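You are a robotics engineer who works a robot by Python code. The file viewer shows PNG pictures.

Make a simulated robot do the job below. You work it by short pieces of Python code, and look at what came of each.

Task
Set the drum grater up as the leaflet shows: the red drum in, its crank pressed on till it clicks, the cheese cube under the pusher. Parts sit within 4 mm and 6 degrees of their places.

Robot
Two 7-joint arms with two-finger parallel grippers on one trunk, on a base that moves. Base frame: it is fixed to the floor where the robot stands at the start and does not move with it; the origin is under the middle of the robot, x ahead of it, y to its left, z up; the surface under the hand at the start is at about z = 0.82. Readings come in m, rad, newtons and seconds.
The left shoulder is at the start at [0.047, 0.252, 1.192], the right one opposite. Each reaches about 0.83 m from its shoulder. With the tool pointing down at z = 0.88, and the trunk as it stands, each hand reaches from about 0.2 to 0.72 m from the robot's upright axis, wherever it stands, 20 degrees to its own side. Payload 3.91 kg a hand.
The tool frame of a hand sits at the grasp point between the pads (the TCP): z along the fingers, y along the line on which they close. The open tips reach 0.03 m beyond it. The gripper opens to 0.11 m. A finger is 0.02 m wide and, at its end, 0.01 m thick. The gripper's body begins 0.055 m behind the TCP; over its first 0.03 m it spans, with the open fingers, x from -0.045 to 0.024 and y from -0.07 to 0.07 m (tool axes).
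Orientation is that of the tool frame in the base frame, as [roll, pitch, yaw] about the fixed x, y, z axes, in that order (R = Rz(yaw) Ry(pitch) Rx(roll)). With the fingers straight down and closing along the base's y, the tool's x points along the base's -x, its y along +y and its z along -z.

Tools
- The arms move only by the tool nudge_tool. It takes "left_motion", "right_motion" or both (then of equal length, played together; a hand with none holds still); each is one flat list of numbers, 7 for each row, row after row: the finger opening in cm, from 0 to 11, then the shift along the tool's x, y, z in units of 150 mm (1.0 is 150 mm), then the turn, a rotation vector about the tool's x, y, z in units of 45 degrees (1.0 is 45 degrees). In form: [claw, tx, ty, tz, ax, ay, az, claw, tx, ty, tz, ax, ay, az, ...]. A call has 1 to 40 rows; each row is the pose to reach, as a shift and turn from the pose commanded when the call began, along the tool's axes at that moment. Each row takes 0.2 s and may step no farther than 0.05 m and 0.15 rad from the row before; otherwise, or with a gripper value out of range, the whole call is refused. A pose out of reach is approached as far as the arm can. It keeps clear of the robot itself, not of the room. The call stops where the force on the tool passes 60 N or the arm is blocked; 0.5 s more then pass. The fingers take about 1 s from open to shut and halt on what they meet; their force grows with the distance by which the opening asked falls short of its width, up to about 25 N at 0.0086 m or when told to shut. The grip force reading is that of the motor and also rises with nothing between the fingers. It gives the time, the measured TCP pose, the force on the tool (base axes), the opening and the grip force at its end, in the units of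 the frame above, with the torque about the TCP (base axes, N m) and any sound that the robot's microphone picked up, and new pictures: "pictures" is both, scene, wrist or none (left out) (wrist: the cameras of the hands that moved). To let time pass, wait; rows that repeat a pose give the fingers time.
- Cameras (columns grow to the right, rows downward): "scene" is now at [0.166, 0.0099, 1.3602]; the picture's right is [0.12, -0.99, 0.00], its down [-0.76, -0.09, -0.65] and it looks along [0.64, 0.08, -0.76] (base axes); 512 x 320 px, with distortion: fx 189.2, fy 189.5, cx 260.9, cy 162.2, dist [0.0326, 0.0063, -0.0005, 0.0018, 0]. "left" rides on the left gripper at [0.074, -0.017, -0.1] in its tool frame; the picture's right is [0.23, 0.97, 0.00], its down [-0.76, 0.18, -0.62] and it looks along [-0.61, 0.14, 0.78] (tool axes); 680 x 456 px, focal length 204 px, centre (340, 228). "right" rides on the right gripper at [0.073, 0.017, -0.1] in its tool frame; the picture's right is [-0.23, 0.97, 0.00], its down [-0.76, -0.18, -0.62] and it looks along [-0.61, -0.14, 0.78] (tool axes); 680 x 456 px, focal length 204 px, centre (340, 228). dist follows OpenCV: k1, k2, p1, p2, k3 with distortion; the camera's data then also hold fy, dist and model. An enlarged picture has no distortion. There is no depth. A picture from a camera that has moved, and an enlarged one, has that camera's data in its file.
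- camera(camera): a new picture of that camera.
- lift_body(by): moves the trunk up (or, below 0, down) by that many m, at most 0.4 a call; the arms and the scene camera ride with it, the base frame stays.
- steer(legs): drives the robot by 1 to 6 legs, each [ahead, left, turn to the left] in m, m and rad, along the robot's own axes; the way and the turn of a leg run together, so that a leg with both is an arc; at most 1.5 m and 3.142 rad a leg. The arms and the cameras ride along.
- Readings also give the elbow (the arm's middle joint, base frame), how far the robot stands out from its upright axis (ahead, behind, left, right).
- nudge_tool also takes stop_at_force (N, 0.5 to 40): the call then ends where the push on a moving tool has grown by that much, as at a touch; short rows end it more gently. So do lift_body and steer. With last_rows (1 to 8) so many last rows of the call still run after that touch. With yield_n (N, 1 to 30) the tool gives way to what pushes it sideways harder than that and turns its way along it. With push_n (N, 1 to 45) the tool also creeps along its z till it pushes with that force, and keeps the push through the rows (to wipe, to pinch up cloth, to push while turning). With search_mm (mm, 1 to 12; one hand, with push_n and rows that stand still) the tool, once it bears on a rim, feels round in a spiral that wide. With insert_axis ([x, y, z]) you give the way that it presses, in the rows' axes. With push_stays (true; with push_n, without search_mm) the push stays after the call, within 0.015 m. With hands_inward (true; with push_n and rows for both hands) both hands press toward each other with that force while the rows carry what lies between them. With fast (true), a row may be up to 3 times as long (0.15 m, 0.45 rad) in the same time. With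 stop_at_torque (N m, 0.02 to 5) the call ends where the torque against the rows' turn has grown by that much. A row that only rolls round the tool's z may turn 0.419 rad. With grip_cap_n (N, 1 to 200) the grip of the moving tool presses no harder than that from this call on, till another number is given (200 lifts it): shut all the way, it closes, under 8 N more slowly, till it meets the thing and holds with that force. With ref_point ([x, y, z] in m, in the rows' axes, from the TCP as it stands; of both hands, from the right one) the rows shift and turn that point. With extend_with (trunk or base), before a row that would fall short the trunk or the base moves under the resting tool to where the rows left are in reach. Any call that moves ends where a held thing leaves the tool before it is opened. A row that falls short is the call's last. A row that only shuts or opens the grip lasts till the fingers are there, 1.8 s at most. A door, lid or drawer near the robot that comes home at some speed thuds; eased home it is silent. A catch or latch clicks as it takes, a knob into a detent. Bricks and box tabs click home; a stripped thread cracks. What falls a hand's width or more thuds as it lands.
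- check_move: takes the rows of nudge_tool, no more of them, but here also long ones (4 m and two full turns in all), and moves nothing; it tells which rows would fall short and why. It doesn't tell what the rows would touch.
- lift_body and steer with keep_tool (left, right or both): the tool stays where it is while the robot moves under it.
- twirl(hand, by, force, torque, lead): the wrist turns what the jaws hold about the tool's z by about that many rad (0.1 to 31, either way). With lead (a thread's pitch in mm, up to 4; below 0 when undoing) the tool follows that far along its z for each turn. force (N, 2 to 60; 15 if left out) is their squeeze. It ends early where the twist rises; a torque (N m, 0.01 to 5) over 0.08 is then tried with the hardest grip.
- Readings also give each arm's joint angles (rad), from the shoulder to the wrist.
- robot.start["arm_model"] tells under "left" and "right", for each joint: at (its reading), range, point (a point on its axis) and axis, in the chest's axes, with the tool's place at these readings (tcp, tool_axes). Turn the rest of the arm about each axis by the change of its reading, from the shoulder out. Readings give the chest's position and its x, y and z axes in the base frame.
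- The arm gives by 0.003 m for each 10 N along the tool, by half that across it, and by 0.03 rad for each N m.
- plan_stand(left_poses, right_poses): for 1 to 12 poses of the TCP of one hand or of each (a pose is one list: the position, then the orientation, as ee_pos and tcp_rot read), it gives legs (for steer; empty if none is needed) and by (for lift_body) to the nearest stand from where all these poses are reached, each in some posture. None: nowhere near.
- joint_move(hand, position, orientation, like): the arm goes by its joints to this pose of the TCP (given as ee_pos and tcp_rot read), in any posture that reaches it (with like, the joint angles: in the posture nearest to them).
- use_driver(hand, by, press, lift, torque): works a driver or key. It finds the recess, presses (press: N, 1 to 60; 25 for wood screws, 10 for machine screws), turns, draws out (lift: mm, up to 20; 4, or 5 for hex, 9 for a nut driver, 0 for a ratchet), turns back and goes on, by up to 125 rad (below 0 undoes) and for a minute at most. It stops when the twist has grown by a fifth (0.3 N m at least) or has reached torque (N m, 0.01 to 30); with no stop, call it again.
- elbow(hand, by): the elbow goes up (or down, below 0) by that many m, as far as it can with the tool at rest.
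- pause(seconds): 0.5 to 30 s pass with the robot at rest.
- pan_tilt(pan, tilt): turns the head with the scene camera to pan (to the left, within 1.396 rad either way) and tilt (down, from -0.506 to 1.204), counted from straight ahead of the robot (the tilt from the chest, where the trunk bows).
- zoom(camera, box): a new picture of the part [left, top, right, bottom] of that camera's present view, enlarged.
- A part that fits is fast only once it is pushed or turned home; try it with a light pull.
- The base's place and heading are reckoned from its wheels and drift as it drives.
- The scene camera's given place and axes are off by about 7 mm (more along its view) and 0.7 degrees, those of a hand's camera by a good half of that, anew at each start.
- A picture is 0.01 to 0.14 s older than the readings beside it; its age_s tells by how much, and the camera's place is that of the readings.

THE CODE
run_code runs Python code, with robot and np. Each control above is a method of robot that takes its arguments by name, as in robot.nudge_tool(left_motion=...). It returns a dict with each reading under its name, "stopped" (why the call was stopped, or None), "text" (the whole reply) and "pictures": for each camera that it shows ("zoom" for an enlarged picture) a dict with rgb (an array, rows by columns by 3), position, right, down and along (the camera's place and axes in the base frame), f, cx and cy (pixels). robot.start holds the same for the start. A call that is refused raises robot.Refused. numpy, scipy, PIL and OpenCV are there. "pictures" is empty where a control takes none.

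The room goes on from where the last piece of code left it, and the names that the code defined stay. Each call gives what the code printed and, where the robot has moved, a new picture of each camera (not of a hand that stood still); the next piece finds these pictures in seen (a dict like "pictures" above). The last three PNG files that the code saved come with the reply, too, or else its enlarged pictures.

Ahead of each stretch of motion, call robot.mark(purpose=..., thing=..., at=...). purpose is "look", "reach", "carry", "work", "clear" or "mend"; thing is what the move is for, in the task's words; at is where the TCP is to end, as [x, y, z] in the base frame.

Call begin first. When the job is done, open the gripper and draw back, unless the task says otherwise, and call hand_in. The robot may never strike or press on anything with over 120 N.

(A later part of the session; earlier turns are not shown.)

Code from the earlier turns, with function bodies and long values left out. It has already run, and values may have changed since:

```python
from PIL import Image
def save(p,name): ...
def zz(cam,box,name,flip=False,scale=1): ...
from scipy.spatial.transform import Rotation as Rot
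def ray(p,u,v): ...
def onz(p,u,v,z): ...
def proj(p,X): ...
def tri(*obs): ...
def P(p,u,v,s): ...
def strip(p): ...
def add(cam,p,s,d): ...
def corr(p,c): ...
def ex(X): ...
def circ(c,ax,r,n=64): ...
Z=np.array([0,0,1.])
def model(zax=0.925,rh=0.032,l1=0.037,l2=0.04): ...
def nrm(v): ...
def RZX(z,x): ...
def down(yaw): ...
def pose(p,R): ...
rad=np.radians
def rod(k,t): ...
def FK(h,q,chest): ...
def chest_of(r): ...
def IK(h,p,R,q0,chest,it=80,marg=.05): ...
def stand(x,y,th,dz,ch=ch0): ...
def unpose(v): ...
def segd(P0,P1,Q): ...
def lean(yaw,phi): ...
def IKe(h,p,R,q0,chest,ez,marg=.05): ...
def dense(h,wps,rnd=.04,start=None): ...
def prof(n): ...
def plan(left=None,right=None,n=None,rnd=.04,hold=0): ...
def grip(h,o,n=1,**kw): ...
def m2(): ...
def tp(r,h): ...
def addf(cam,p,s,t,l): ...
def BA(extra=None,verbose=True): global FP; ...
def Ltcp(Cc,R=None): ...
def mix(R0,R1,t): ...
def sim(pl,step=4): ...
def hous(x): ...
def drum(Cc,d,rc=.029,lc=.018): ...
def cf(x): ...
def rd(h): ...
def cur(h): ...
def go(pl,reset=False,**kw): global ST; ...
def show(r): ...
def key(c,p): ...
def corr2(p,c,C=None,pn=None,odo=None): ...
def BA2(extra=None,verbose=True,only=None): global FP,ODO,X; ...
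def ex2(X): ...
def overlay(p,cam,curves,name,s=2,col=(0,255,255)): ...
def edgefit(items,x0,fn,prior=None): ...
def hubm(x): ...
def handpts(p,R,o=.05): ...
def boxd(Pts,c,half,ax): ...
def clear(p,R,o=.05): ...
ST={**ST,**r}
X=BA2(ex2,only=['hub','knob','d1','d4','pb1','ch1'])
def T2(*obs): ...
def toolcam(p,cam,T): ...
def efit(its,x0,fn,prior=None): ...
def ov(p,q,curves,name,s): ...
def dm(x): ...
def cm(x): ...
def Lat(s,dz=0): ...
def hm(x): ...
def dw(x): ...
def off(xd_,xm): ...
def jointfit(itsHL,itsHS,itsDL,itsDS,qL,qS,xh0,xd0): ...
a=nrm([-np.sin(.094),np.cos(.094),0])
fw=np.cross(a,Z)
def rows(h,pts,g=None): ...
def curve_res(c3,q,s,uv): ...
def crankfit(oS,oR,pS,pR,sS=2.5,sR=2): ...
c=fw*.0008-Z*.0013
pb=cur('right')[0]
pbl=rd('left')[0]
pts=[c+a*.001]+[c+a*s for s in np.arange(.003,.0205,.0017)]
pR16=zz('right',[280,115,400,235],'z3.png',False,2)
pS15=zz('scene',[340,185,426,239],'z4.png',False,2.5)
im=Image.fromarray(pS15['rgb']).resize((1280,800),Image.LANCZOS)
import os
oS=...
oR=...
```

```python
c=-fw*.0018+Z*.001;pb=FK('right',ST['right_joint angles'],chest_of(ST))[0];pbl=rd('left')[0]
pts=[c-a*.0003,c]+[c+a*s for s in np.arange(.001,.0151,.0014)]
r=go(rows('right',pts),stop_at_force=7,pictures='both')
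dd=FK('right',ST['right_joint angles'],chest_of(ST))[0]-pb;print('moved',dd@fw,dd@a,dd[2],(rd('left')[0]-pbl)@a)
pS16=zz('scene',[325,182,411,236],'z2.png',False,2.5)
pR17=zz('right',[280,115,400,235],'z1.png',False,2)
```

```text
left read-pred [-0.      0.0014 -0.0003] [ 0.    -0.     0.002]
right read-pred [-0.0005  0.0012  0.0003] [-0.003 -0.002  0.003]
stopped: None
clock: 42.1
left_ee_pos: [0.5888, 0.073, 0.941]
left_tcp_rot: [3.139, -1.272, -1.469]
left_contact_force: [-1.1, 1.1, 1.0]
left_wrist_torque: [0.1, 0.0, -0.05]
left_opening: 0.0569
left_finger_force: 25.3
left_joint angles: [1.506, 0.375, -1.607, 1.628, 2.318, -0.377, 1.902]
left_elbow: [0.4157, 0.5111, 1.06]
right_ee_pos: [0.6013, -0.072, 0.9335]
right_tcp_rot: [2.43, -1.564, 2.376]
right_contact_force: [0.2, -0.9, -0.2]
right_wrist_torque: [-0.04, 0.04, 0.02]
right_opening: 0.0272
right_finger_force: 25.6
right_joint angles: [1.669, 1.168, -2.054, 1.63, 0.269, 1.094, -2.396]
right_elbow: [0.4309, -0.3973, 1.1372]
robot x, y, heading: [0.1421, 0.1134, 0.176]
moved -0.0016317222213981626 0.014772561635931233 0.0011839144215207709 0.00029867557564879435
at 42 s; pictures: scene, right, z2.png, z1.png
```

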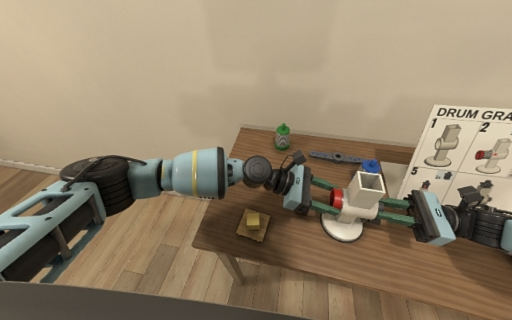

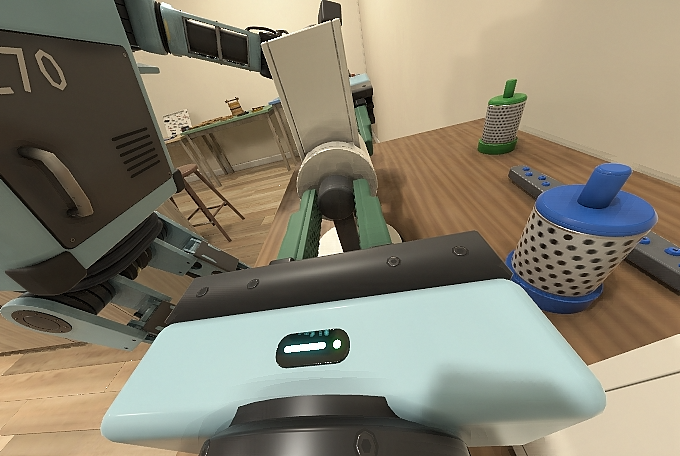

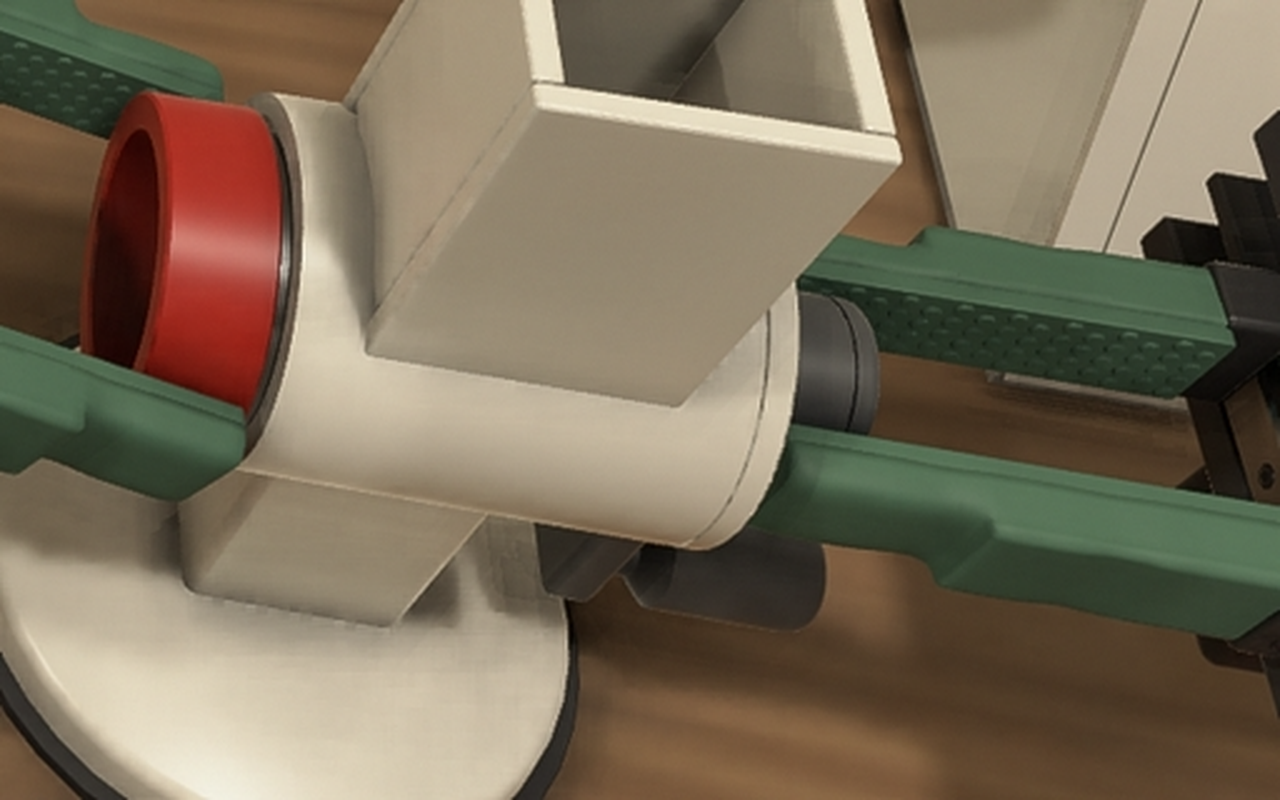

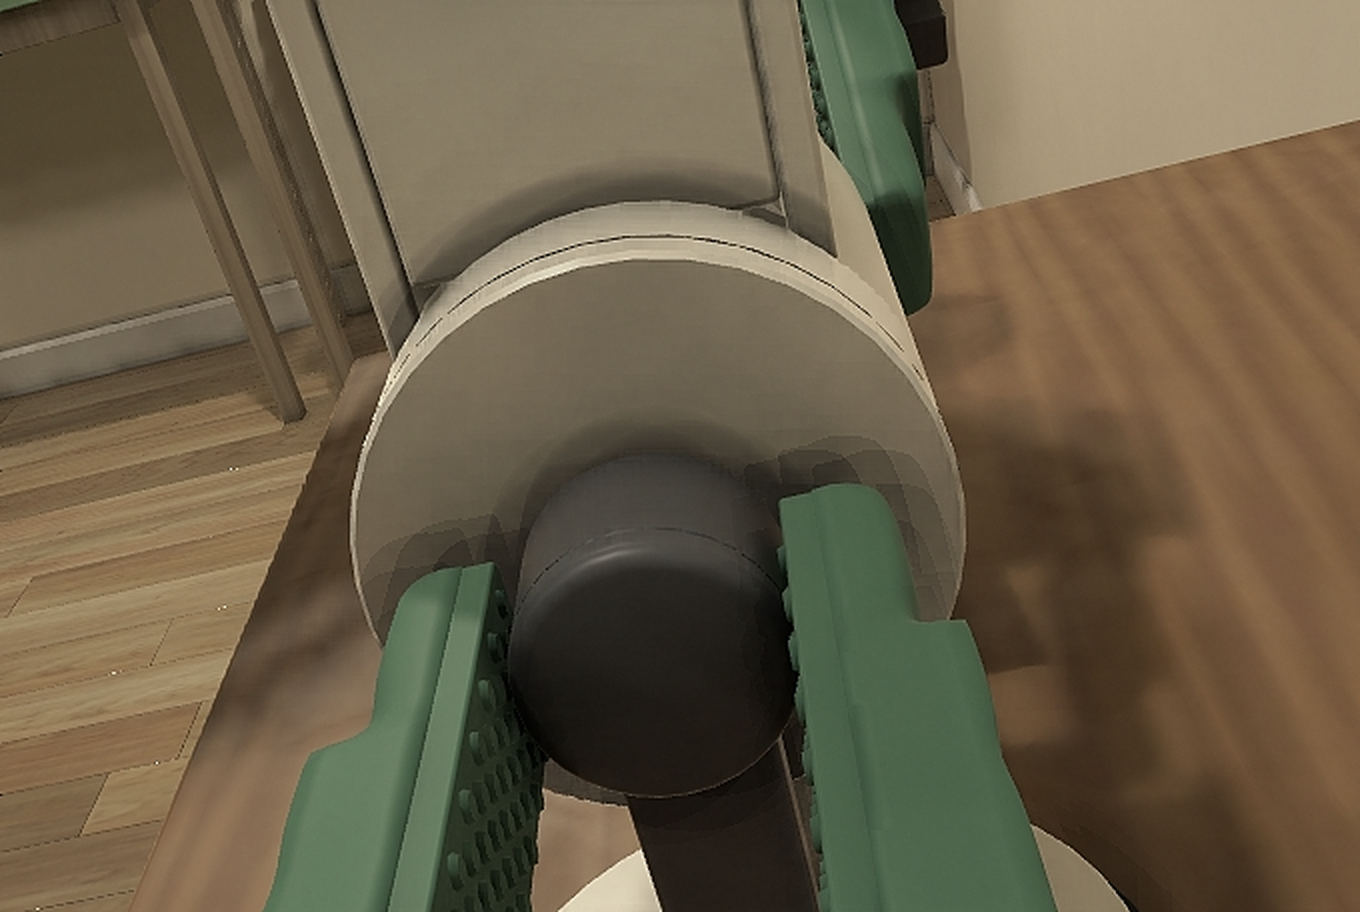

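```python
robot.mark(purpose='work',thing='crank (press on till it clicks)',at=list(map(float,cur('right')[0]+a*.001)))
fk=lambda h: FK(h,ST[h+'_joint angles'],chest_of(ST))[0]
fl0,fr0=fk('left'),fk('right')
sl=[.0015,.003,.004,.005,.006,.007,.007,.007];sr=[0,.0008,.0018,.0028,.0038,.0048,.0048,.0048]
r=go({**rows('left',[-a*s for s in sl]),**rows('right',[a*s for s in sr])},pictures='both')
print('moved',(fk('left')-fl0)@a,(fk('right')-fr0)@a)
pS17=zz('scene',[325,182,411,236],'z2.png',False,2.5)
```

```text
left read-pred [-0.0011  0.005   0.0005] [ 0.003 -0.    -0.002]
right read-pred [ 0.0005 -0.0044  0.0002] [ 0.002  0.001 -0.002]
stopped: None
clock: 43.8
left_ee_pos: [0.5884, 0.07, 0.9417]
left_tcp_rot: [3.141, -1.269, -1.474]
left_contact_force: [-2.5, 12.5, 0.6]
left_mean force: [-2.08, 13.06, 1.49]
left_wrist_torque: [0.07, -0.03, -0.18]
left_opening: 0.0569
left_finger_force: 24.8
left_joint angles: [1.51, 0.37, -1.609, 1.625, 2.316, -0.375, 1.906]
left_elbow: [0.4139, 0.5095, 1.0599]
right_ee_pos: [0.6017, -0.0725, 0.9335]
right_tcp_rot: [2.118, -1.568, 2.684]
right_contact_force: [1.9, -11.3, 0.1]
right_mean force: [2.35, -11.34, -0.09]
right_wrist_torque: [0.09, 0.02, 0.08]
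right_opening: 0.0272
right_finger_force: 24.9
right_joint angles: [1.665, 1.169, -2.053, 1.63, 0.269, 1.096, -2.398]
right_elbow: [0.4313, -0.3954, 1.1393]
robot x, y, heading: [0.1421, 0.1135, 0.176]
heard: snap
moved -0.0015391867512198584 -0.0002597523120625753
at 44 s; pictures: scene, right, z2.png
```

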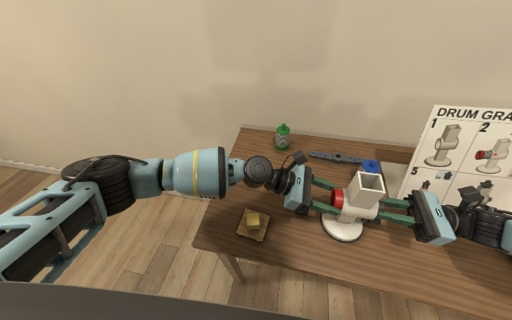

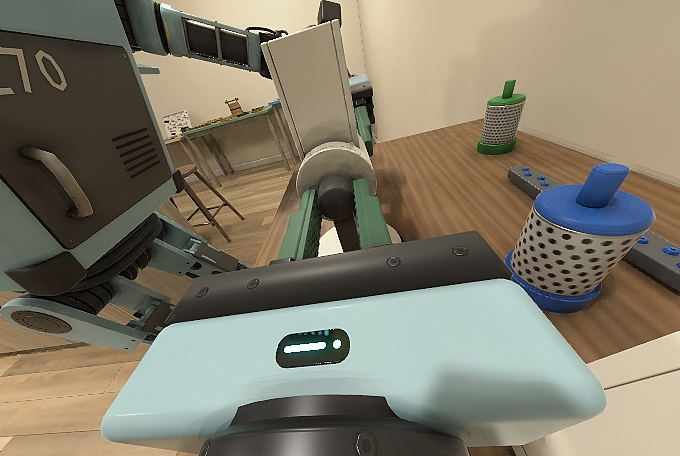

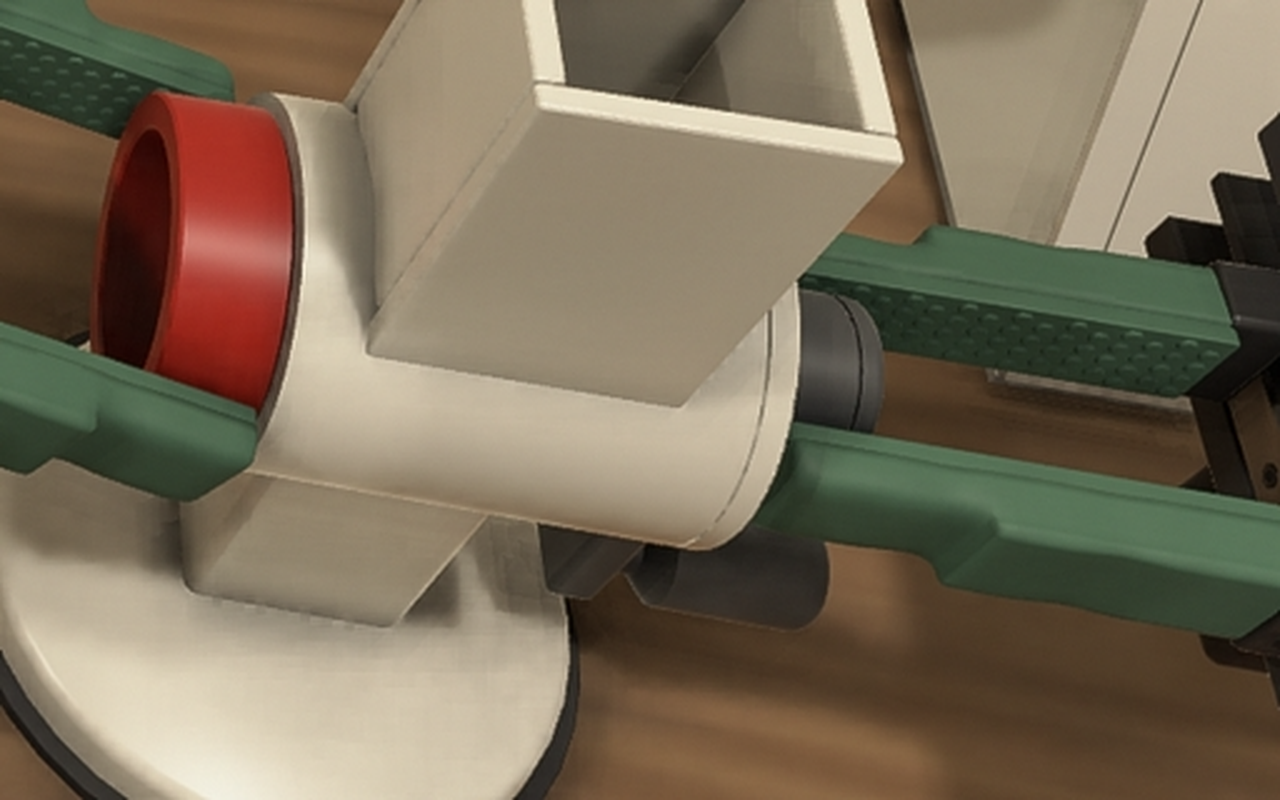

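```python
robot.mark(purpose='work',thing='crank (light pull to check)',at=list(map(float,rd('right')[0])))
fl0,fr0=fk('left'),fk('right')
sl=[.002,.004,.0052,.0061,.0061,.0061];sr=[.0018,.0036,.0047,.0056,.0056,.0056]
r=go({**rows('left',[a*s for s in sl]),**rows('right',[-a*s for s in sr])},pictures='both')
print('moved',(fk('left')-fl0)@a,(fk('right')-fr0)@a)
pS18=zz('scene',[325,182,411,236],'z2.png',False,2.5)
```

```text
left read-pred [-0.0008 -0.0017 -0.0006] [-0.001 -0.    -0.001]
right read-pred [-0.001   0.0028  0.0005] [-0.001  0.    -0.001]
stopped: None
clock: 45.1
left_ee_pos: [0.5878, 0.0709, 0.9408]
left_tcp_rot: [3.14, -1.272, -1.473]
left_contact_force: [-0.4, -0.5, -0.7]
left_mean force: [-0.48, 0.23, 0.29]
left_wrist_torque: [0.03, -0.02, -0.08]
left_opening: 0.0569
left_finger_force: 24.6
left_joint angles: [1.504, 0.372, -1.606, 1.628, 2.314, -0.375, 1.904]
left_elbow: [0.4131, 0.5102, 1.0564]
right_ee_pos: [0.6009, -0.0722, 0.9339]
right_tcp_rot: [2.532, -1.566, 2.27]
right_contact_force: [2.7, 0.6, 0.7]
right_mean force: [1.85, 0.26, -0.13]
right_wrist_torque: [-0.04, -0.06, -0.05]
right_opening: 0.0272
right_finger_force: 24.9
right_joint angles: [1.665, 1.173, -2.051, 1.635, 0.265, 1.093, -2.395]
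right_elbow: [0.4292, -0.3924, 1.1354]
robot x, y, heading: [0.1421, 0.1135, 0.176]
moved 0.00013560920069539286 -0.00024496429397941483
at 45 s; pictures: scene, right, z2.png
```

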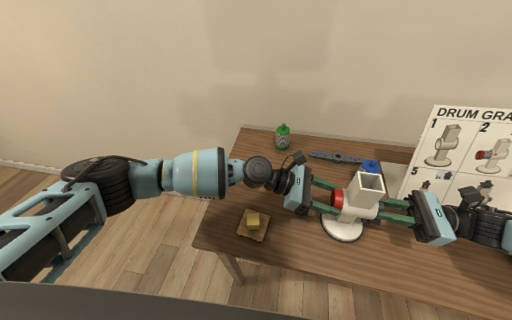

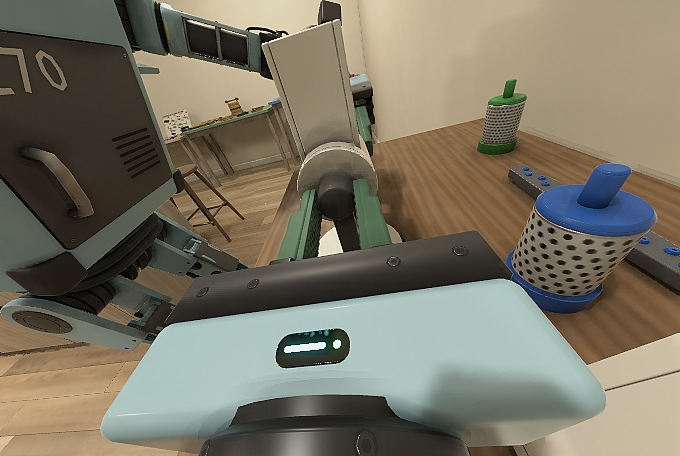

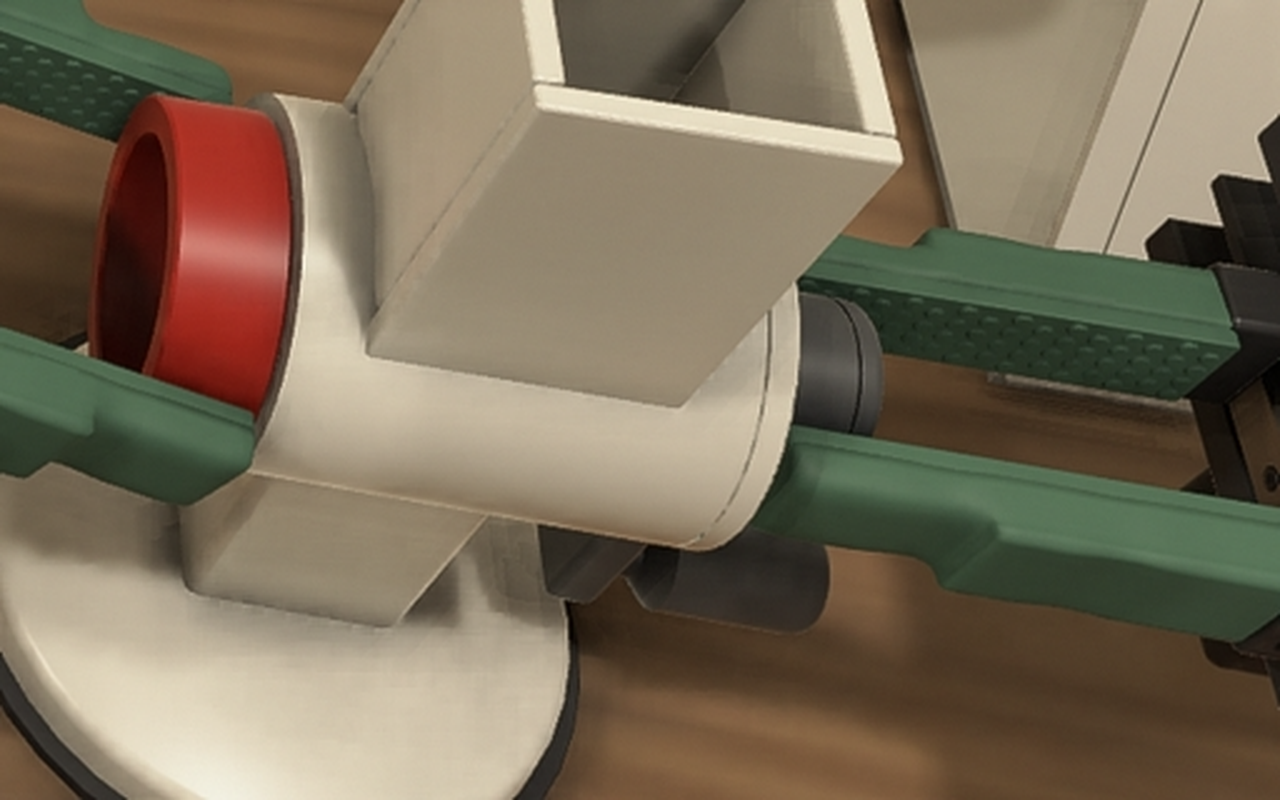

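```python
fl0,fr0=fk('left'),fk('right')
sl=[.0011,.0023,.0023,.0023];sr=[.001,.002,.002,.002]
r=go({**rows('left',[a*s for s in sl]),**rows('right',[-a*s for s in sr])},pictures='both')
print('moved',(fk('left')-fl0)@a,(fk('right')-fr0)@a)
pS19=zz('scene',[325,182,411,236],'z2.png',False,2.5)
```

```text
left read-pred [-0.0003 -0.0036 -0.0004] [-0.001  0.    -0.003]
right read-pred [-0.0009  0.0037  0.0004] [0.001 0.002 0.   ]
stopped: None
clock: 46.0
left_ee_pos: [0.5878, 0.0708, 0.9408]
left_tcp_rot: [3.138, -1.272, -1.473]
left_contact_force: [0.3, -5.5, 0.7]
left_mean force: [-0.25, -5.29, 0.31]
left_wrist_torque: [0.05, 0.0, -0.04]
left_opening: 0.0569
left_finger_force: 25.2
left_joint angles: [1.503, 0.372, -1.604, 1.628, 2.314, -0.377, 1.902]
left_elbow: [0.4131, 0.5102, 1.0564]
right_ee_pos: [0.6009, -0.0724, 0.9339]
right_tcp_rot: [2.629, -1.569, 2.174]
right_contact_force: [1.5, 5.0, 0.2]
right_mean force: [1.61, 5.45, -0.17]
right_wrist_torque: [-0.09, 0.01, -0.12]
right_opening: 0.0272
right_finger_force: 25.2
right_joint angles: [1.665, 1.173, -2.049, 1.635, 0.265, 1.091, -2.395]
right_elbow: [0.4311, -0.3931, 1.1379]
robot x, y, heading: [0.1421, 0.1134, 0.176]
moved -0.00018098621889236084 4.998830438719876e-05
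at 46 s; pictures: scene, right, z2.png
```

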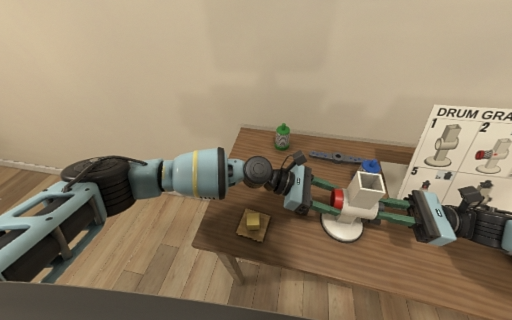

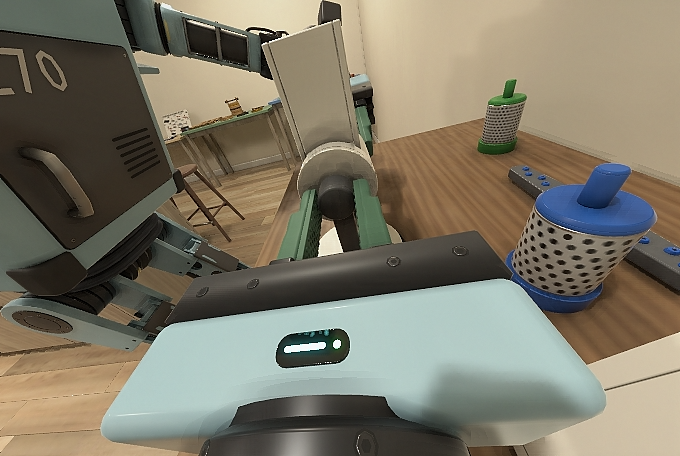

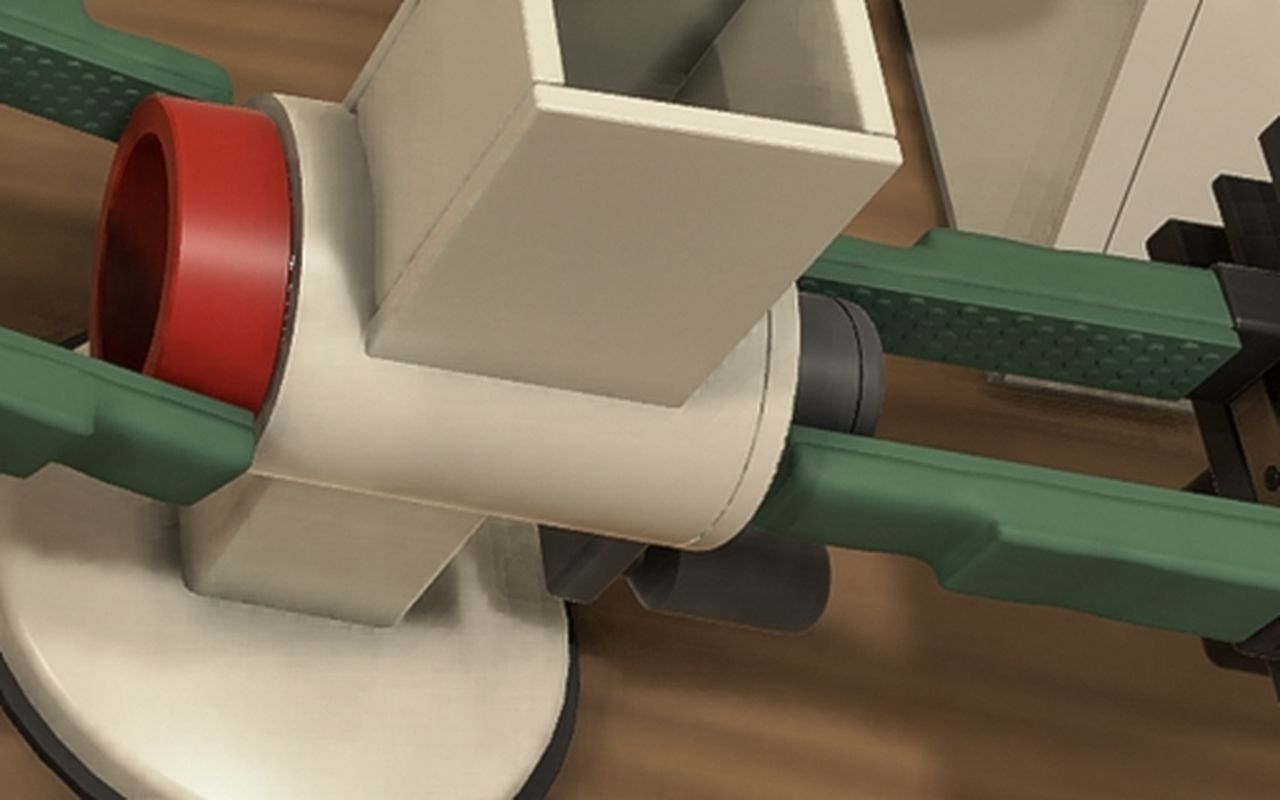

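```python
Ch=(X['c1']+X['c2']+X['c3']+X['c4'])/4;yc=rad(19.5);yg=.096
Pu=(X['pu1']+X['pu2']+X['pu3']+X['pu4'])/4
vs=[X['pu3']-X['pu2'],X['pu4']-X['pu1'],np.cross(X['pu1']-X['pu2'],Z),np.cross(X['pu4']-X['pu3'],Z),np.cross(X['pb1']-X['pb2'],Z)];yp=np.mean([np.arctan2(v[1],v[0]) for v in vs]);print(Ch,Pu,X['puk'],np.degrees(yp))
Gc=(X['ch1']+X['ch2']+X['ch3']+X['ch4'])/4;G0=np.r_[Gc[:2],0];print(Gc)
ch=chest_of(ST);ql=np.array(ST['left_joint angles'])
for ph in(0,10,15,20,25):
    q=ql;print('lean',ph)
    for nm,p,y in[('cheese',np.r_[Ch[:2],.876],yc),('over',G0+Z*1.10,yg),('in',G0+Z*1.062,yg),('pusher',np.r_[Pu[:2],.905],yp),('pover',G0+Z*1.135,yg)]:
        R=lean(y,rad(ph));pp=p-Z*.025-R[:,2]*.025;q,er,pts=IK('left',pp,R,q,ch,marg=.1);print('  ',nm,round(er,4),q.round(2),pts[3].round(2))
for ph in(15,25):
    R=lean(yg,rad(ph));print(ph,robot.plan_stand(left_poses=[pose(G0+Z*z-R[:,2]*.025,R) for z in(1.11,1.04)])['text'])
```

```text
[0.5124 0.2455 0.8608] [0.6061 0.1212 0.8726] [0.6061 0.1213 0.8949] 9.448583277921758
[0.5973 0.0031 1.029 ]
lean 0
   cheese 0.0 [ 2.1   0.31 -2.15  1.96  1.52 -1.02  1.78] [0.45 0.5  1.23]
   over 0.0139 [ 2.25 -0.3  -1.66  1.09  1.92 -1.53  1.31] [0.46 0.3  1.25]
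   in 0.0097 [ 2.12 -0.3  -1.61  1.12  1.77 -1.54  1.34] [0.47 0.3  1.23]
   pusher 0.0001 [ 1.9  -0.02 -1.83  1.38  1.58 -1.32  1.39] [0.48 0.39 1.17]
   pover 0.0218 [ 2.19 -0.3  -1.44  1.04  1.75 -1.69  1.34] [0.45 0.29 1.32]
lean 10
   cheese 0.0001 [ 2.23  0.18 -2.3   2.06  1.32 -0.92  2.08] [0.46 0.46 1.27]
   over 0.0025 [ 2.2  -0.3  -1.57  1.21  1.67 -1.56  1.43] [0.46 0.29 1.27]
   in 0.0016 [ 2.1  -0.3  -1.57  1.24  1.56 -1.55  1.46] [0.47 0.3  1.24]
   pusher 0.0001 [ 1.88  0.01 -1.81  1.53  1.34 -1.33  1.56] [0.48 0.4  1.17]
   pover 0.004 [ 2.29 -0.3  -1.57  1.18  1.76 -1.56  1.4 ] [0.45 0.29 1.3 ]
lean 15
   cheese 0.0 [ 2.28  0.1  -2.37  2.11  1.21 -0.89  2.25] [0.46 0.44 1.29]
   over 0.0002 [ 2.28 -0.3  -1.66  1.28  1.69 -1.47  1.49] [0.45 0.29 1.3 ]
   in 0.0003 [ 2.2  -0.3  -1.68  1.31  1.61 -1.44  1.53] [0.46 0.29 1.27]
   pusher 0.0001 [ 2.   -0.03 -1.95  1.59  1.35 -1.2   1.68] [0.48 0.39 1.2 ]
   pover 0.0005 [ 2.3  -0.3  -1.57  1.24  1.68 -1.55  1.46] [0.45 0.29 1.3 ]
lean 20
   cheese 0.0001 [ 2.32  0.01 -2.43  2.14  1.11 -0.89  2.42] [0.46 0.41 1.3 ]
   over 0.0002 [ 2.36 -0.3  -1.72  1.35  1.68 -1.39  1.56] [0.45 0.29 1.32]
   in 0.0002 [ 2.25 -0.3  -1.72  1.38  1.57 -1.39  1.6 ] [0.46 0.29 1.28]
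   pusher 0.0001 [ 2.05 -0.06 -2.02  1.65  1.28 -1.16  1.8 ] [0.48 0.38 1.22]
   pover 0.0 [ 2.38 -0.29 -1.64  1.31  1.69 -1.47  1.52] [0.44 0.29 1.32]
lean 25
   cheese 0.0001 [ 2.35 -0.07 -2.47  2.17  1.01 -0.93  2.58] [0.46 0.38 1.3 ]
   over 0.0001 [ 2.39 -0.3  -1.74  1.42  1.61 -1.36  1.64] [0.44 0.29 1.32]
   in 0.0001 [ 2.26 -0.3  -1.74  1.44  1.48 -1.39  1.68] [0.46 0.29 1.29]
   pusher 0.0001 [ 2.06 -0.07 -2.05  1.7   1.18 -1.18  1.91] [0.48 0.38 1.22]
   pover 0.0 [ 2.39 -0.29 -1.65  1.38  1.61 -1.45  1.59] [0.44 0.3  1.33]
15 legs: [[0.0, -0.075, 0.0]]
by: 0.0
25 legs: [[0.0, -0.075, 0.0]]
by: 0.0
at 46 s; pictures: scene
```

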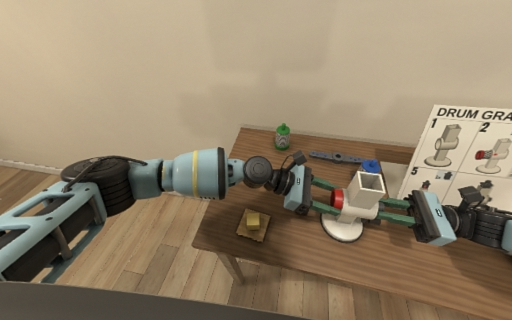

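```python
def side(yaw,phi):
    aa=np.array([-np.sin(yaw),np.cos(yaw),0]);return RZX(-Z*np.cos(phi)-aa*np.sin(phi),-aa)
for ph in(25,30,35,40,45):
    q=ql;print('lean',ph)
    for nm,p,y in[('cheese',np.r_[Ch[:2],.876],yc),('over',G0+Z*1.10,yg),('in',G0+Z*1.062,yg),('pusher',np.r_[Pu[:2],.905],yp),('pover',G0+Z*1.135,yg)]:
        R=side(y,rad(ph));pp=p-Z*.025-R[:,2]*.025;q,er,pts=IK('left',pp,R,q,ch,marg=.1);print('  ',nm,round(er,4),q.round(2),pts[3].round(2))
for ph in(30,35,40):
    R=side(yg,rad(ph));print(ph,robot.plan_stand(left_poses=[pose(G0+Z*z-R[:,2]*.025,R) for z in(1.11,1.04)]+[pose(np.r_[Ch[:2],.87],side(yc,rad(ph)))])['text'])
```

```text
lean 25
   cheese 0.0295 [ 2.25  0.43 -2.47  2.01  1.81 -0.33  2.9 ] [0.42 0.54 1.27]
   over 0.0 [ 2.44 -0.11 -1.94  1.41  2.34 -0.88  2.73] [0.44 0.36 1.34]
   in 0.0 [ 2.39 -0.12 -1.99  1.43  2.3  -0.8   2.74] [0.45 0.35 1.32]
   pusher 0.0001 [ 2.2   0.07 -2.28  1.61  2.1  -0.48  2.71] [0.47 0.42 1.26]
   pover 0.0 [ 2.48 -0.1  -1.9   1.37  2.38 -0.95  2.72] [0.44 0.36 1.35]
lean 30
   cheese 0.026 [ 2.22  0.49 -2.47  2.03  1.75 -0.25  2.9 ] [0.41 0.56 1.26]
   over 0.0 [ 2.4  -0.05 -1.92  1.46  2.3  -0.8   2.74] [0.45 0.38 1.33]
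   in 0.0 [ 2.35 -0.06 -1.97  1.48  2.26 -0.73  2.74] [0.45 0.37 1.31]
   pusher 0.0001 [ 2.15  0.14 -2.24  1.63  2.07 -0.43  2.69] [0.46 0.45 1.24]
   pover 0.0 [ 2.44 -0.04 -1.87  1.43  2.34 -0.87  2.73] [0.44 0.38 1.35]
lean 35
   cheese 0.0219 [ 2.19  0.55 -2.47  2.05  1.69 -0.18  2.9 ] [0.4  0.57 1.24]
   over 0.0 [ 2.35  0.01 -1.88  1.52  2.25 -0.73  2.74] [0.45 0.4  1.32]
   in 0.0 [ 2.3  -0.01 -1.94  1.53  2.21 -0.66  2.74] [0.46 0.39 1.3 ]
   pusher 0.0001 [ 2.08  0.21 -2.19  1.65  2.03 -0.4   2.65] [0.46 0.47 1.22]
   pover 0.0 [ 2.39  0.02 -1.84  1.49  2.29 -0.8   2.74] [0.45 0.4  1.33]
lean 40
   cheese 0.0002 [ 1.27  0.85 -1.38  2.12  1.19 -0.83  2.9 ] [0.29 0.63 1.05]
   over 0.0 [ 1.42 -0.17 -0.8   1.56  1.12 -1.64  2.84] [0.45 0.34 1.05]
   in 0.0 [ 1.34 -0.15 -0.84  1.58  1.08 -1.59  2.8 ] [0.44 0.35 1.03]
   pusher 0.0001 [ 1.04  0.18 -0.83  1.66  1.06 -1.4   2.54] [0.36 0.44 0.95]
   pover 0.0 [ 1.49 -0.2  -0.76  1.54  1.15 -1.68  2.87] [0.46 0.34 1.07]
lean 45
   cheese 0.0107 [ 2.09  0.64 -2.47  2.08  2.76  0.06  1.69] [0.38 0.6  1.21]
   over 0.0 [ 2.46  0.02 -2.09  1.6   2.75 -0.44  2.33] [0.44 0.4  1.35]
   in 0.0 [ 2.39  0.   -2.12  1.61  2.73 -0.37  2.3 ] [0.45 0.4  1.33]
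   pusher 0.0001 [ 2.07  0.25 -2.26  1.67  2.57 -0.22  2.08] [0.46 0.48 1.22]
   pover 0.0 [ 2.51  0.03 -2.05  1.59  2.76 -0.5   2.36] [0.43 0.4  1.36]
30 legs: []
by: 0.0
35 legs: []
by: 0.0
40 legs: []
by: 0.0
at 46 s; pictures: scene
```

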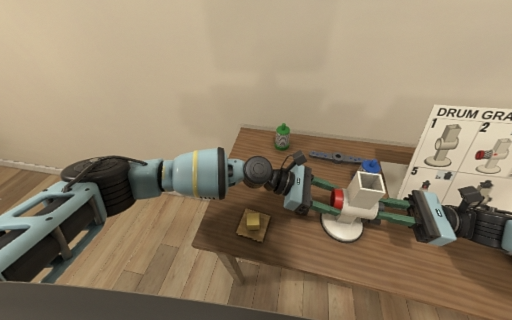

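```python
def longrows(h,L):
    p0,R0=rd(h);o=[]
    for p,R in L: o+=[7.]+list(R0.T@(p-p0)/.15)+list(Rot.from_matrix(R0.T@R).as_rotvec()/(np.pi/4))
    return {h+'_motion':[float(x) for x in o]}
p0,R0=rd('left')
def seq(fn):
    L=[(p0+a*.04+Z*.03,R0)]
    for p,y in[(np.r_[Ch[:2],.95],yc),(np.r_[Ch[:2],.876],yc),(np.r_[Ch[:2],1.0],yc),(G0+Z*1.10,yg),(G0+Z*1.062,yg),(G0+Z*1.10,yg),(np.r_[Pu[:2],1.0],yp),(np.r_[Pu[:2],.905],yp),(np.r_[Pu[:2],1.1],yp),(G0+Z*1.135,yg),(G0+Z*1.085,yg)]:
        R=fn(y);L.append((p-Z*.025-R[:,2]*.025,R))
    return L
for nm,fn in[('side30',lambda y:side(y,rad(30))),('side40',lambda y:side(y,rad(40))),('side45',lambda y:side(y,rad(45))),('fwd0',lambda y:lean(y,0)),('fwd15',lambda y:lean(y,rad(15))),('fwd25',lambda y:lean(y,rad(25)))]:
    try: print(nm,robot.check_move(**longrows('left',seq(fn)))['text'])
    except robot.Refused as ex_: print(nm,'refused',ex_)
```

```text
side30 every row is in reach
side40 every row is in reach
side45 every row is in reach
fwd0 left hand would fall short: row 5, 6, 7, 11, 12 (row 5: the arm would meet the robot's body; short by 0.044 m and 0.035 rad; no clear posture reaches the last pose from here; it does with the base -0.071 m ahead and -0.071 to the left; it does with the tool turned by [-0.262, -0.035, 0.0] rad about the base axes; with extend_with the robot looks for a place from which the rows are in reach)
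fwd15 left hand would fall short: row 5, 6, 7, 11, 12 (row 5: the arm would meet the robot's body; short by 0.017 m and 0.017 rad; the last pose is in reach with the trunk moved by 0.05 m; with extend_with the robot looks for a place from which the rows are in reach)
fwd25 left hand would fall short: row 5, 6, 7, 11, 12 (row 5: the arm would meet the robot's body; short by 0.011 m and 0.017 rad; the last pose is in reach with the trunk moved by 0.05 m; with extend_with the robot looks for a place from which the rows are in reach)
at 46 s; pictures: scene
```

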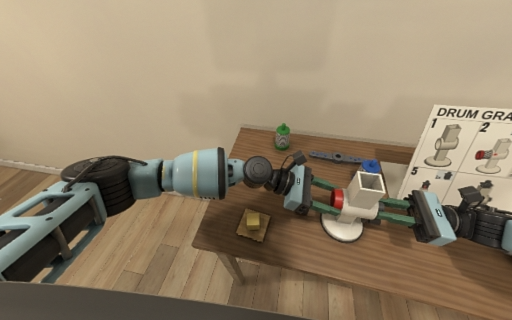

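```python
robot.mark(purpose='clear',thing='red drum and crank',at=list(map(float,rd('left')[0])))
ml=rows('left',[-a*.002])['left_motion']+rows('left',[-a*.002],g=7.2)['left_motion']
mr=rows('right',[a*.002])['right_motion']+rows('right',[a*.002],g=4.4)['right_motion']
r=go({'left_motion':ml,'right_motion':mr},reset=True)
PHI=rad(35)
RCh=side(yc,PHI);pCh=np.r_[Ch[:2],Ch[2]-.008]-RCh[:,2]*.022
p0,R0=cur('left');p1,R1=cur('right')
plL=plan(left=[(p0+a*.035+Z*.004,R0,7.2),(p0+a*.10+Z*.035-fw*.025,mix(R0,RCh,.35),6.6),(pCh+Z*.055+a*.01,RCh,5.8)],rnd=.03)
n=len(plL[0]['left_motion'])//7
plR=plan(right=[(p1-a*.028,R1,4.4),(p1-a*.05+Z*.05-fw*.01,R1),(np.array([.57,-.17,1.04]),R1,6)],n=n,rnd=.03)
pl=({**plR[0],**plL[0]},{**plR[1],**plL[1]})
print(n,robot.check_move(**pl[0])['text']);sim(pl,2)
for p,R in pl[1]['left']: print(clear(p,R,.07)['push'],end=' ')
```

```text
left read-pred [ 0.0007  0.0013 -0.0001] [-0.002  0.     0.007]
right read-pred [-0.0005  0.0006  0.0003] [-0.002  0.     0.003]
stopped: None
clock: 46.7
left_ee_pos: [0.5889, 0.0726, 0.941]
left_tcp_rot: [3.138, -1.274, -1.464]
left_contact_force: [-0.1, -0.3, -0.3]
left_wrist_torque: [0.0, -0.01, 0.01]
left_opening: 0.0719
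left_finger_force: 0.0
left_joint angles: [1.503, 0.374, -1.607, 1.632, 2.311, -0.365, 1.908]
left_elbow: [0.4143, 0.5103, 1.0571]
right_ee_pos: [0.6008, -0.0724, 0.9339]
right_tcp_rot: [2.737, -1.566, 2.069]
right_contact_force: [-0.3, -1.2, -0.8]
right_wrist_torque: [0.0, 0.01, 0.01]
right_opening: 0.0444
right_finger_force: 0.1
right_joint angles: [1.665, 1.173, -2.049, 1.635, 0.264, 1.091, -2.393]
right_elbow: [0.4311, -0.3931, 1.1379]
robot x, y, heading: [0.1421, 0.1135, 0.176]
9 left hand would fall short: row 8, 9 (row 8: joint 3, 7 at its end (1 is at the shoulder); short by 0.01 m and 0.035 rad; another posture of the arm reaches the last pose; with extend_with the robot looks for a place from which the rows are in reach)
right 0 0.0 [ 0.602 -0.081  0.934] [ 1.67  1.19 -2.05  1.63  0.25  1.11 -2.38] elb [ 0.43 -0.4   1.14] wr [ 0.62 -0.27  0.93]
right 2 0.0 [ 0.6   -0.109  0.953] [ 1.72  1.26 -2.06  1.64  0.21  1.17 -2.33] elb [ 0.41 -0.41  1.15] wr [ 0.62 -0.3   0.95]
right 4 0.0 [ 0.592 -0.13   0.992] [ 1.81  1.37 -2.05  1.71  0.15  1.18 -2.21] elb [ 0.38 -0.43  1.17] wr [ 0.61 -0.32  0.99]
right 6 0.0 [ 0.577 -0.157  1.024] [ 1.88  1.5  -2.03  1.77  0.08  1.23 -2.1 ] elb [ 0.34 -0.44  1.18] wr [ 0.59 -0.35  1.03]
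right 8 0.0 [ 0.57 -0.17  1.04] [ 1.91  1.55 -2.02  1.79  0.04  1.26 -2.05] elb [ 0.33 -0.45  1.18] wr [ 0.59 -0.36  1.04]
left 0 0.0 [0.587 0.088 0.943] [ 1.5   0.42 -1.59  1.66  2.32 -0.39  1.9 ] elb [0.41 0.52 1.06] wr [0.57 0.27 1.  ]
left 2 0.0 [0.568 0.144 0.963] [ 1.74  0.58 -1.8   1.87  2.25 -0.3   2.13] elb [0.4  0.57 1.13] wr [0.54 0.31 1.04]
left 4 0.0 [0.542 0.196 0.962] [ 2.13  0.61 -2.19  2.05  2.14 -0.16  2.44] elb [0.39 0.59 1.23] wr [0.51 0.34 1.08]
left 6 0.002 [0.518 0.244 0.938] [ 2.39  0.51 -2.52  2.15  1.76 -0.06  2.95] elb [0.39 0.56 1.3 ] wr [0.48 0.36 1.08]
left 8 0.012 [0.507 0.267 0.926] [ 2.39  0.56 -2.52  2.16  1.74 -0.18  2.95] elb [0.38 0.57 1.3 ] wr [0.48 0.38 1.08]
0.023 0.035 0.046 0.055 0.06 0.073 0.093 0.109 0.117
at 47 s; pictures: scene, right, left
```

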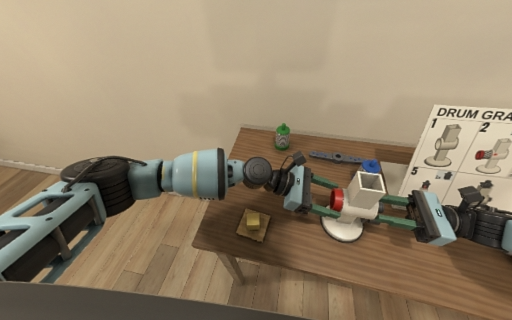

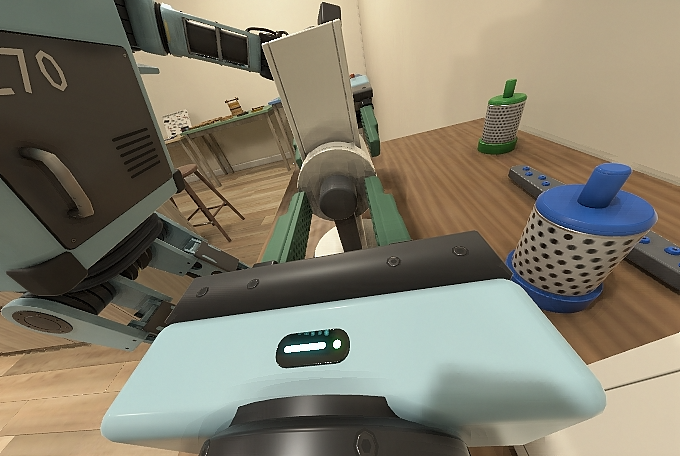

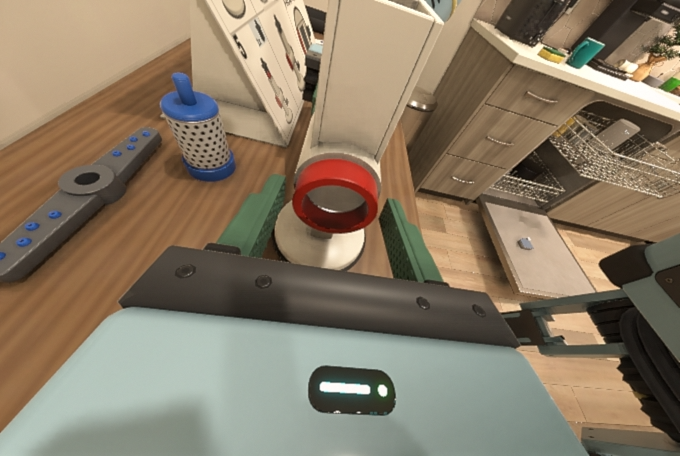

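```python
def leg(q,p0,R0,p1,R1,n=8):
    out=[]
    for t in np.linspace(0,1,n+1)[1:]:
        q,er,pts=IK('left',p0+(p1-p0)*t,mix(R0,R1,t),q,ch,marg=.03);out.append(er)
    return q,max(out),pts
ch=chest_of(ST)
for ph in(45,50,55,60):
    print('lean',ph);q=np.array(ST['left_joint angles']);pp,RR=cur('left')
    L=[('back',pp+a*.06+Z*.02,RR)]
    for nm,p,y in[('above',np.r_[Ch[:2],.91],yc),('cheese',np.r_[Ch[:2],.853],yc),('up',np.r_[Ch[:2],.98],yc),('over',G0+Z*1.075,yg),('in',G0+Z*1.042,yg),('out',G0+Z*1.06+a*.1,yg),('pusher',np.r_[Pu[:2],.889],yp),('pup',np.r_[Pu[:2],1.08],yp),('pover',G0+Z*1.115,yg),('pin',G0+Z*1.06,yg)]:
        R=side(y,rad(ph));L.append((nm,p-R[:,2]*.022,R))
    for nm,p,R in L:
        q,er,pts=leg(q,pp,RR,p,R);pp,RR=p,R;print('  ',nm,round(er,4),q.round(2),pts[3].round(2))
    print(robot.check_move(**longrows('left',[(p,R) for _,p,R in L]))['text'])
```

```text
lean 45
   back 0.0001 [ 1.51  0.55 -1.56  1.74  2.34 -0.45  1.89] [0.39 0.56 1.07]
   above 0.0053 [ 2.32  0.61 -2.54  2.19  2.83  0.04  1.77] [0.38 0.59 1.28]
   cheese 0.0043 [ 2.15  0.59 -2.52  2.1   2.8   0.1   1.7 ] [0.39 0.59 1.23]
   up 0.0106 [ 2.53  0.62 -2.54  2.24  2.83 -0.07  1.92] [0.35 0.59 1.33]
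   over 0.0 [ 2.48 -0.   -2.12  1.6   2.83 -0.42  2.27] [0.44 0.39 1.35]
   in 0.0 [ 2.42 -0.02 -2.14  1.6   2.81 -0.37  2.24] [0.45 0.39 1.33]
   out 0.0003 [ 2.47  0.27 -2.17  1.8   2.77 -0.43  2.16] [0.42 0.48 1.35]
   pusher 0.0 [ 2.1   0.23 -2.28  1.67  2.66 -0.21  2.01] [0.46 0.48 1.23]
   pup 0.0 [ 2.52  0.3  -2.19  1.78  2.79 -0.45  2.19] [0.41 0.49 1.36]
   pover 0.0 [ 2.53  0.02 -2.07  1.58  2.83 -0.5   2.31] [0.43 0.4  1.37]
   pin 0.0001 [ 2.44 -0.   -2.12  1.6   2.8  -0.4   2.28] [0.44 0.39 1.34]
every row is in reach
lean 50
   back 0.0001 [ 1.51  0.55 -1.56  1.74  2.34 -0.45  1.89] [0.39 0.56 1.07]
   above 0.0002 [ 2.28  0.66 -2.53  2.19  2.09  0.08  2.45] [0.37 0.6  1.26]
   cheese 0.0001 [ 2.1   0.63 -2.52  2.09  2.03  0.13  2.41] [0.39 0.6  1.22]
   up 0.0 [ 2.46  0.73 -2.48  2.27  2.16 -0.06  2.51] [0.34 0.61 1.3 ]
   over 0.0001 [ 2.28  0.11 -1.92  1.63  2.38 -0.44  2.56] [0.45 0.43 1.3 ]
   in 0.0 [ 2.23  0.1  -1.96  1.63  2.35 -0.39  2.54] [0.46 0.43 1.28]
   out 0.0002 [ 2.25  0.4  -1.94  1.82  2.35 -0.48  2.44] [0.43 0.52 1.28]
   pusher 0.0 [ 1.92  0.36 -2.06  1.67  2.23 -0.29  2.27] [0.44 0.52 1.17]
   pup 0.0 [ 2.3   0.43 -1.95  1.8   2.37 -0.5   2.47] [0.42 0.53 1.29]
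   pover 0.0 [ 2.34  0.12 -1.88  1.62  2.42 -0.51  2.57] [0.45 0.43 1.32]
   pin 0.0001 [ 2.26  0.11 -1.94  1.63  2.37 -0.42  2.54] [0.46 0.43 1.29]
every row is in reach
lean 55
   back 0.0001 [ 1.51  0.55 -1.56  1.74  2.34 -0.45  1.89] [0.39 0.56 1.07]
   above 0.0002 [ 2.11  0.8  -2.36  2.17  2.06  0.    2.35] [0.35 0.63 1.22]
   cheese 0.0003 [ 1.89  0.8  -2.27  2.06  1.99  0.    2.29] [0.35 0.63 1.16]
   up 0.0 [ 2.34  0.84 -2.38  2.27  2.14 -0.08  2.43] [0.33 0.64 1.27]
   over 0.0001 [ 2.21  0.16 -1.88  1.66  2.35 -0.39  2.52] [0.46 0.45 1.27]
   in 0.0 [ 2.16  0.15 -1.92  1.66  2.33 -0.35  2.49] [0.46 0.45 1.26]
   out 0.0002 [ 2.16  0.44 -1.88  1.84  2.34 -0.46  2.39] [0.42 0.54 1.25]
   pusher 0.0 [ 1.8   0.42 -1.95  1.67  2.23 -0.31  2.17] [0.43 0.53 1.14]
   pup 0.0 [ 2.21  0.48 -1.89  1.82  2.35 -0.47  2.43] [0.42 0.55 1.27]
   pover 0.0 [ 2.27  0.17 -1.84  1.65  2.39 -0.45  2.54] [0.45 0.45 1.3 ]
   pin 0.0001 [ 2.19  0.15 -1.9   1.66  2.34 -0.37  2.51] [0.46 0.45 1.27]
every row is in reach
lean 60
   back 0.0001 [ 1.51  0.55 -1.56  1.74  2.34 -0.45  1.89] [0.39 0.56 1.07]
   above 0.0001 [ 1.88  0.93 -2.12  2.15  2.08 -0.1   2.21] [0.31 0.65 1.16]
   cheese 0.0003 [ 1.61  0.91 -1.96  2.03  2.08 -0.13  2.06] [0.31 0.65 1.11]
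   up 0.0001 [ 2.15  0.94 -2.21  2.26  2.12 -0.12  2.35] [0.31 0.66 1.22]
   over 0.0001 [ 2.13  0.2  -1.83  1.68  2.32 -0.35  2.49] [0.46 0.46 1.25]
   in 0.0 [ 2.07  0.19 -1.86  1.67  2.29 -0.32  2.45] [0.46 0.46 1.23]
   out 0.0002 [ 2.06  0.49 -1.8   1.85  2.31 -0.44  2.35] [0.42 0.55 1.22]
   pusher 0.0 [ 1.67  0.47 -1.81  1.65  2.23 -0.35  2.07] [0.41 0.54 1.1 ]
   pup 0.0 [ 2.11  0.52 -1.81  1.84  2.32 -0.44  2.39] [0.41 0.56 1.24]
   pover 0.0 [ 2.19  0.21 -1.79  1.68  2.35 -0.4   2.52] [0.45 0.46 1.27]
   pin 0.0001 [ 2.1   0.2  -1.84  1.68  2.3  -0.33  2.47] [0.46 0.46 1.24]
every row is in reach
at 47 s; pictures: scene
```

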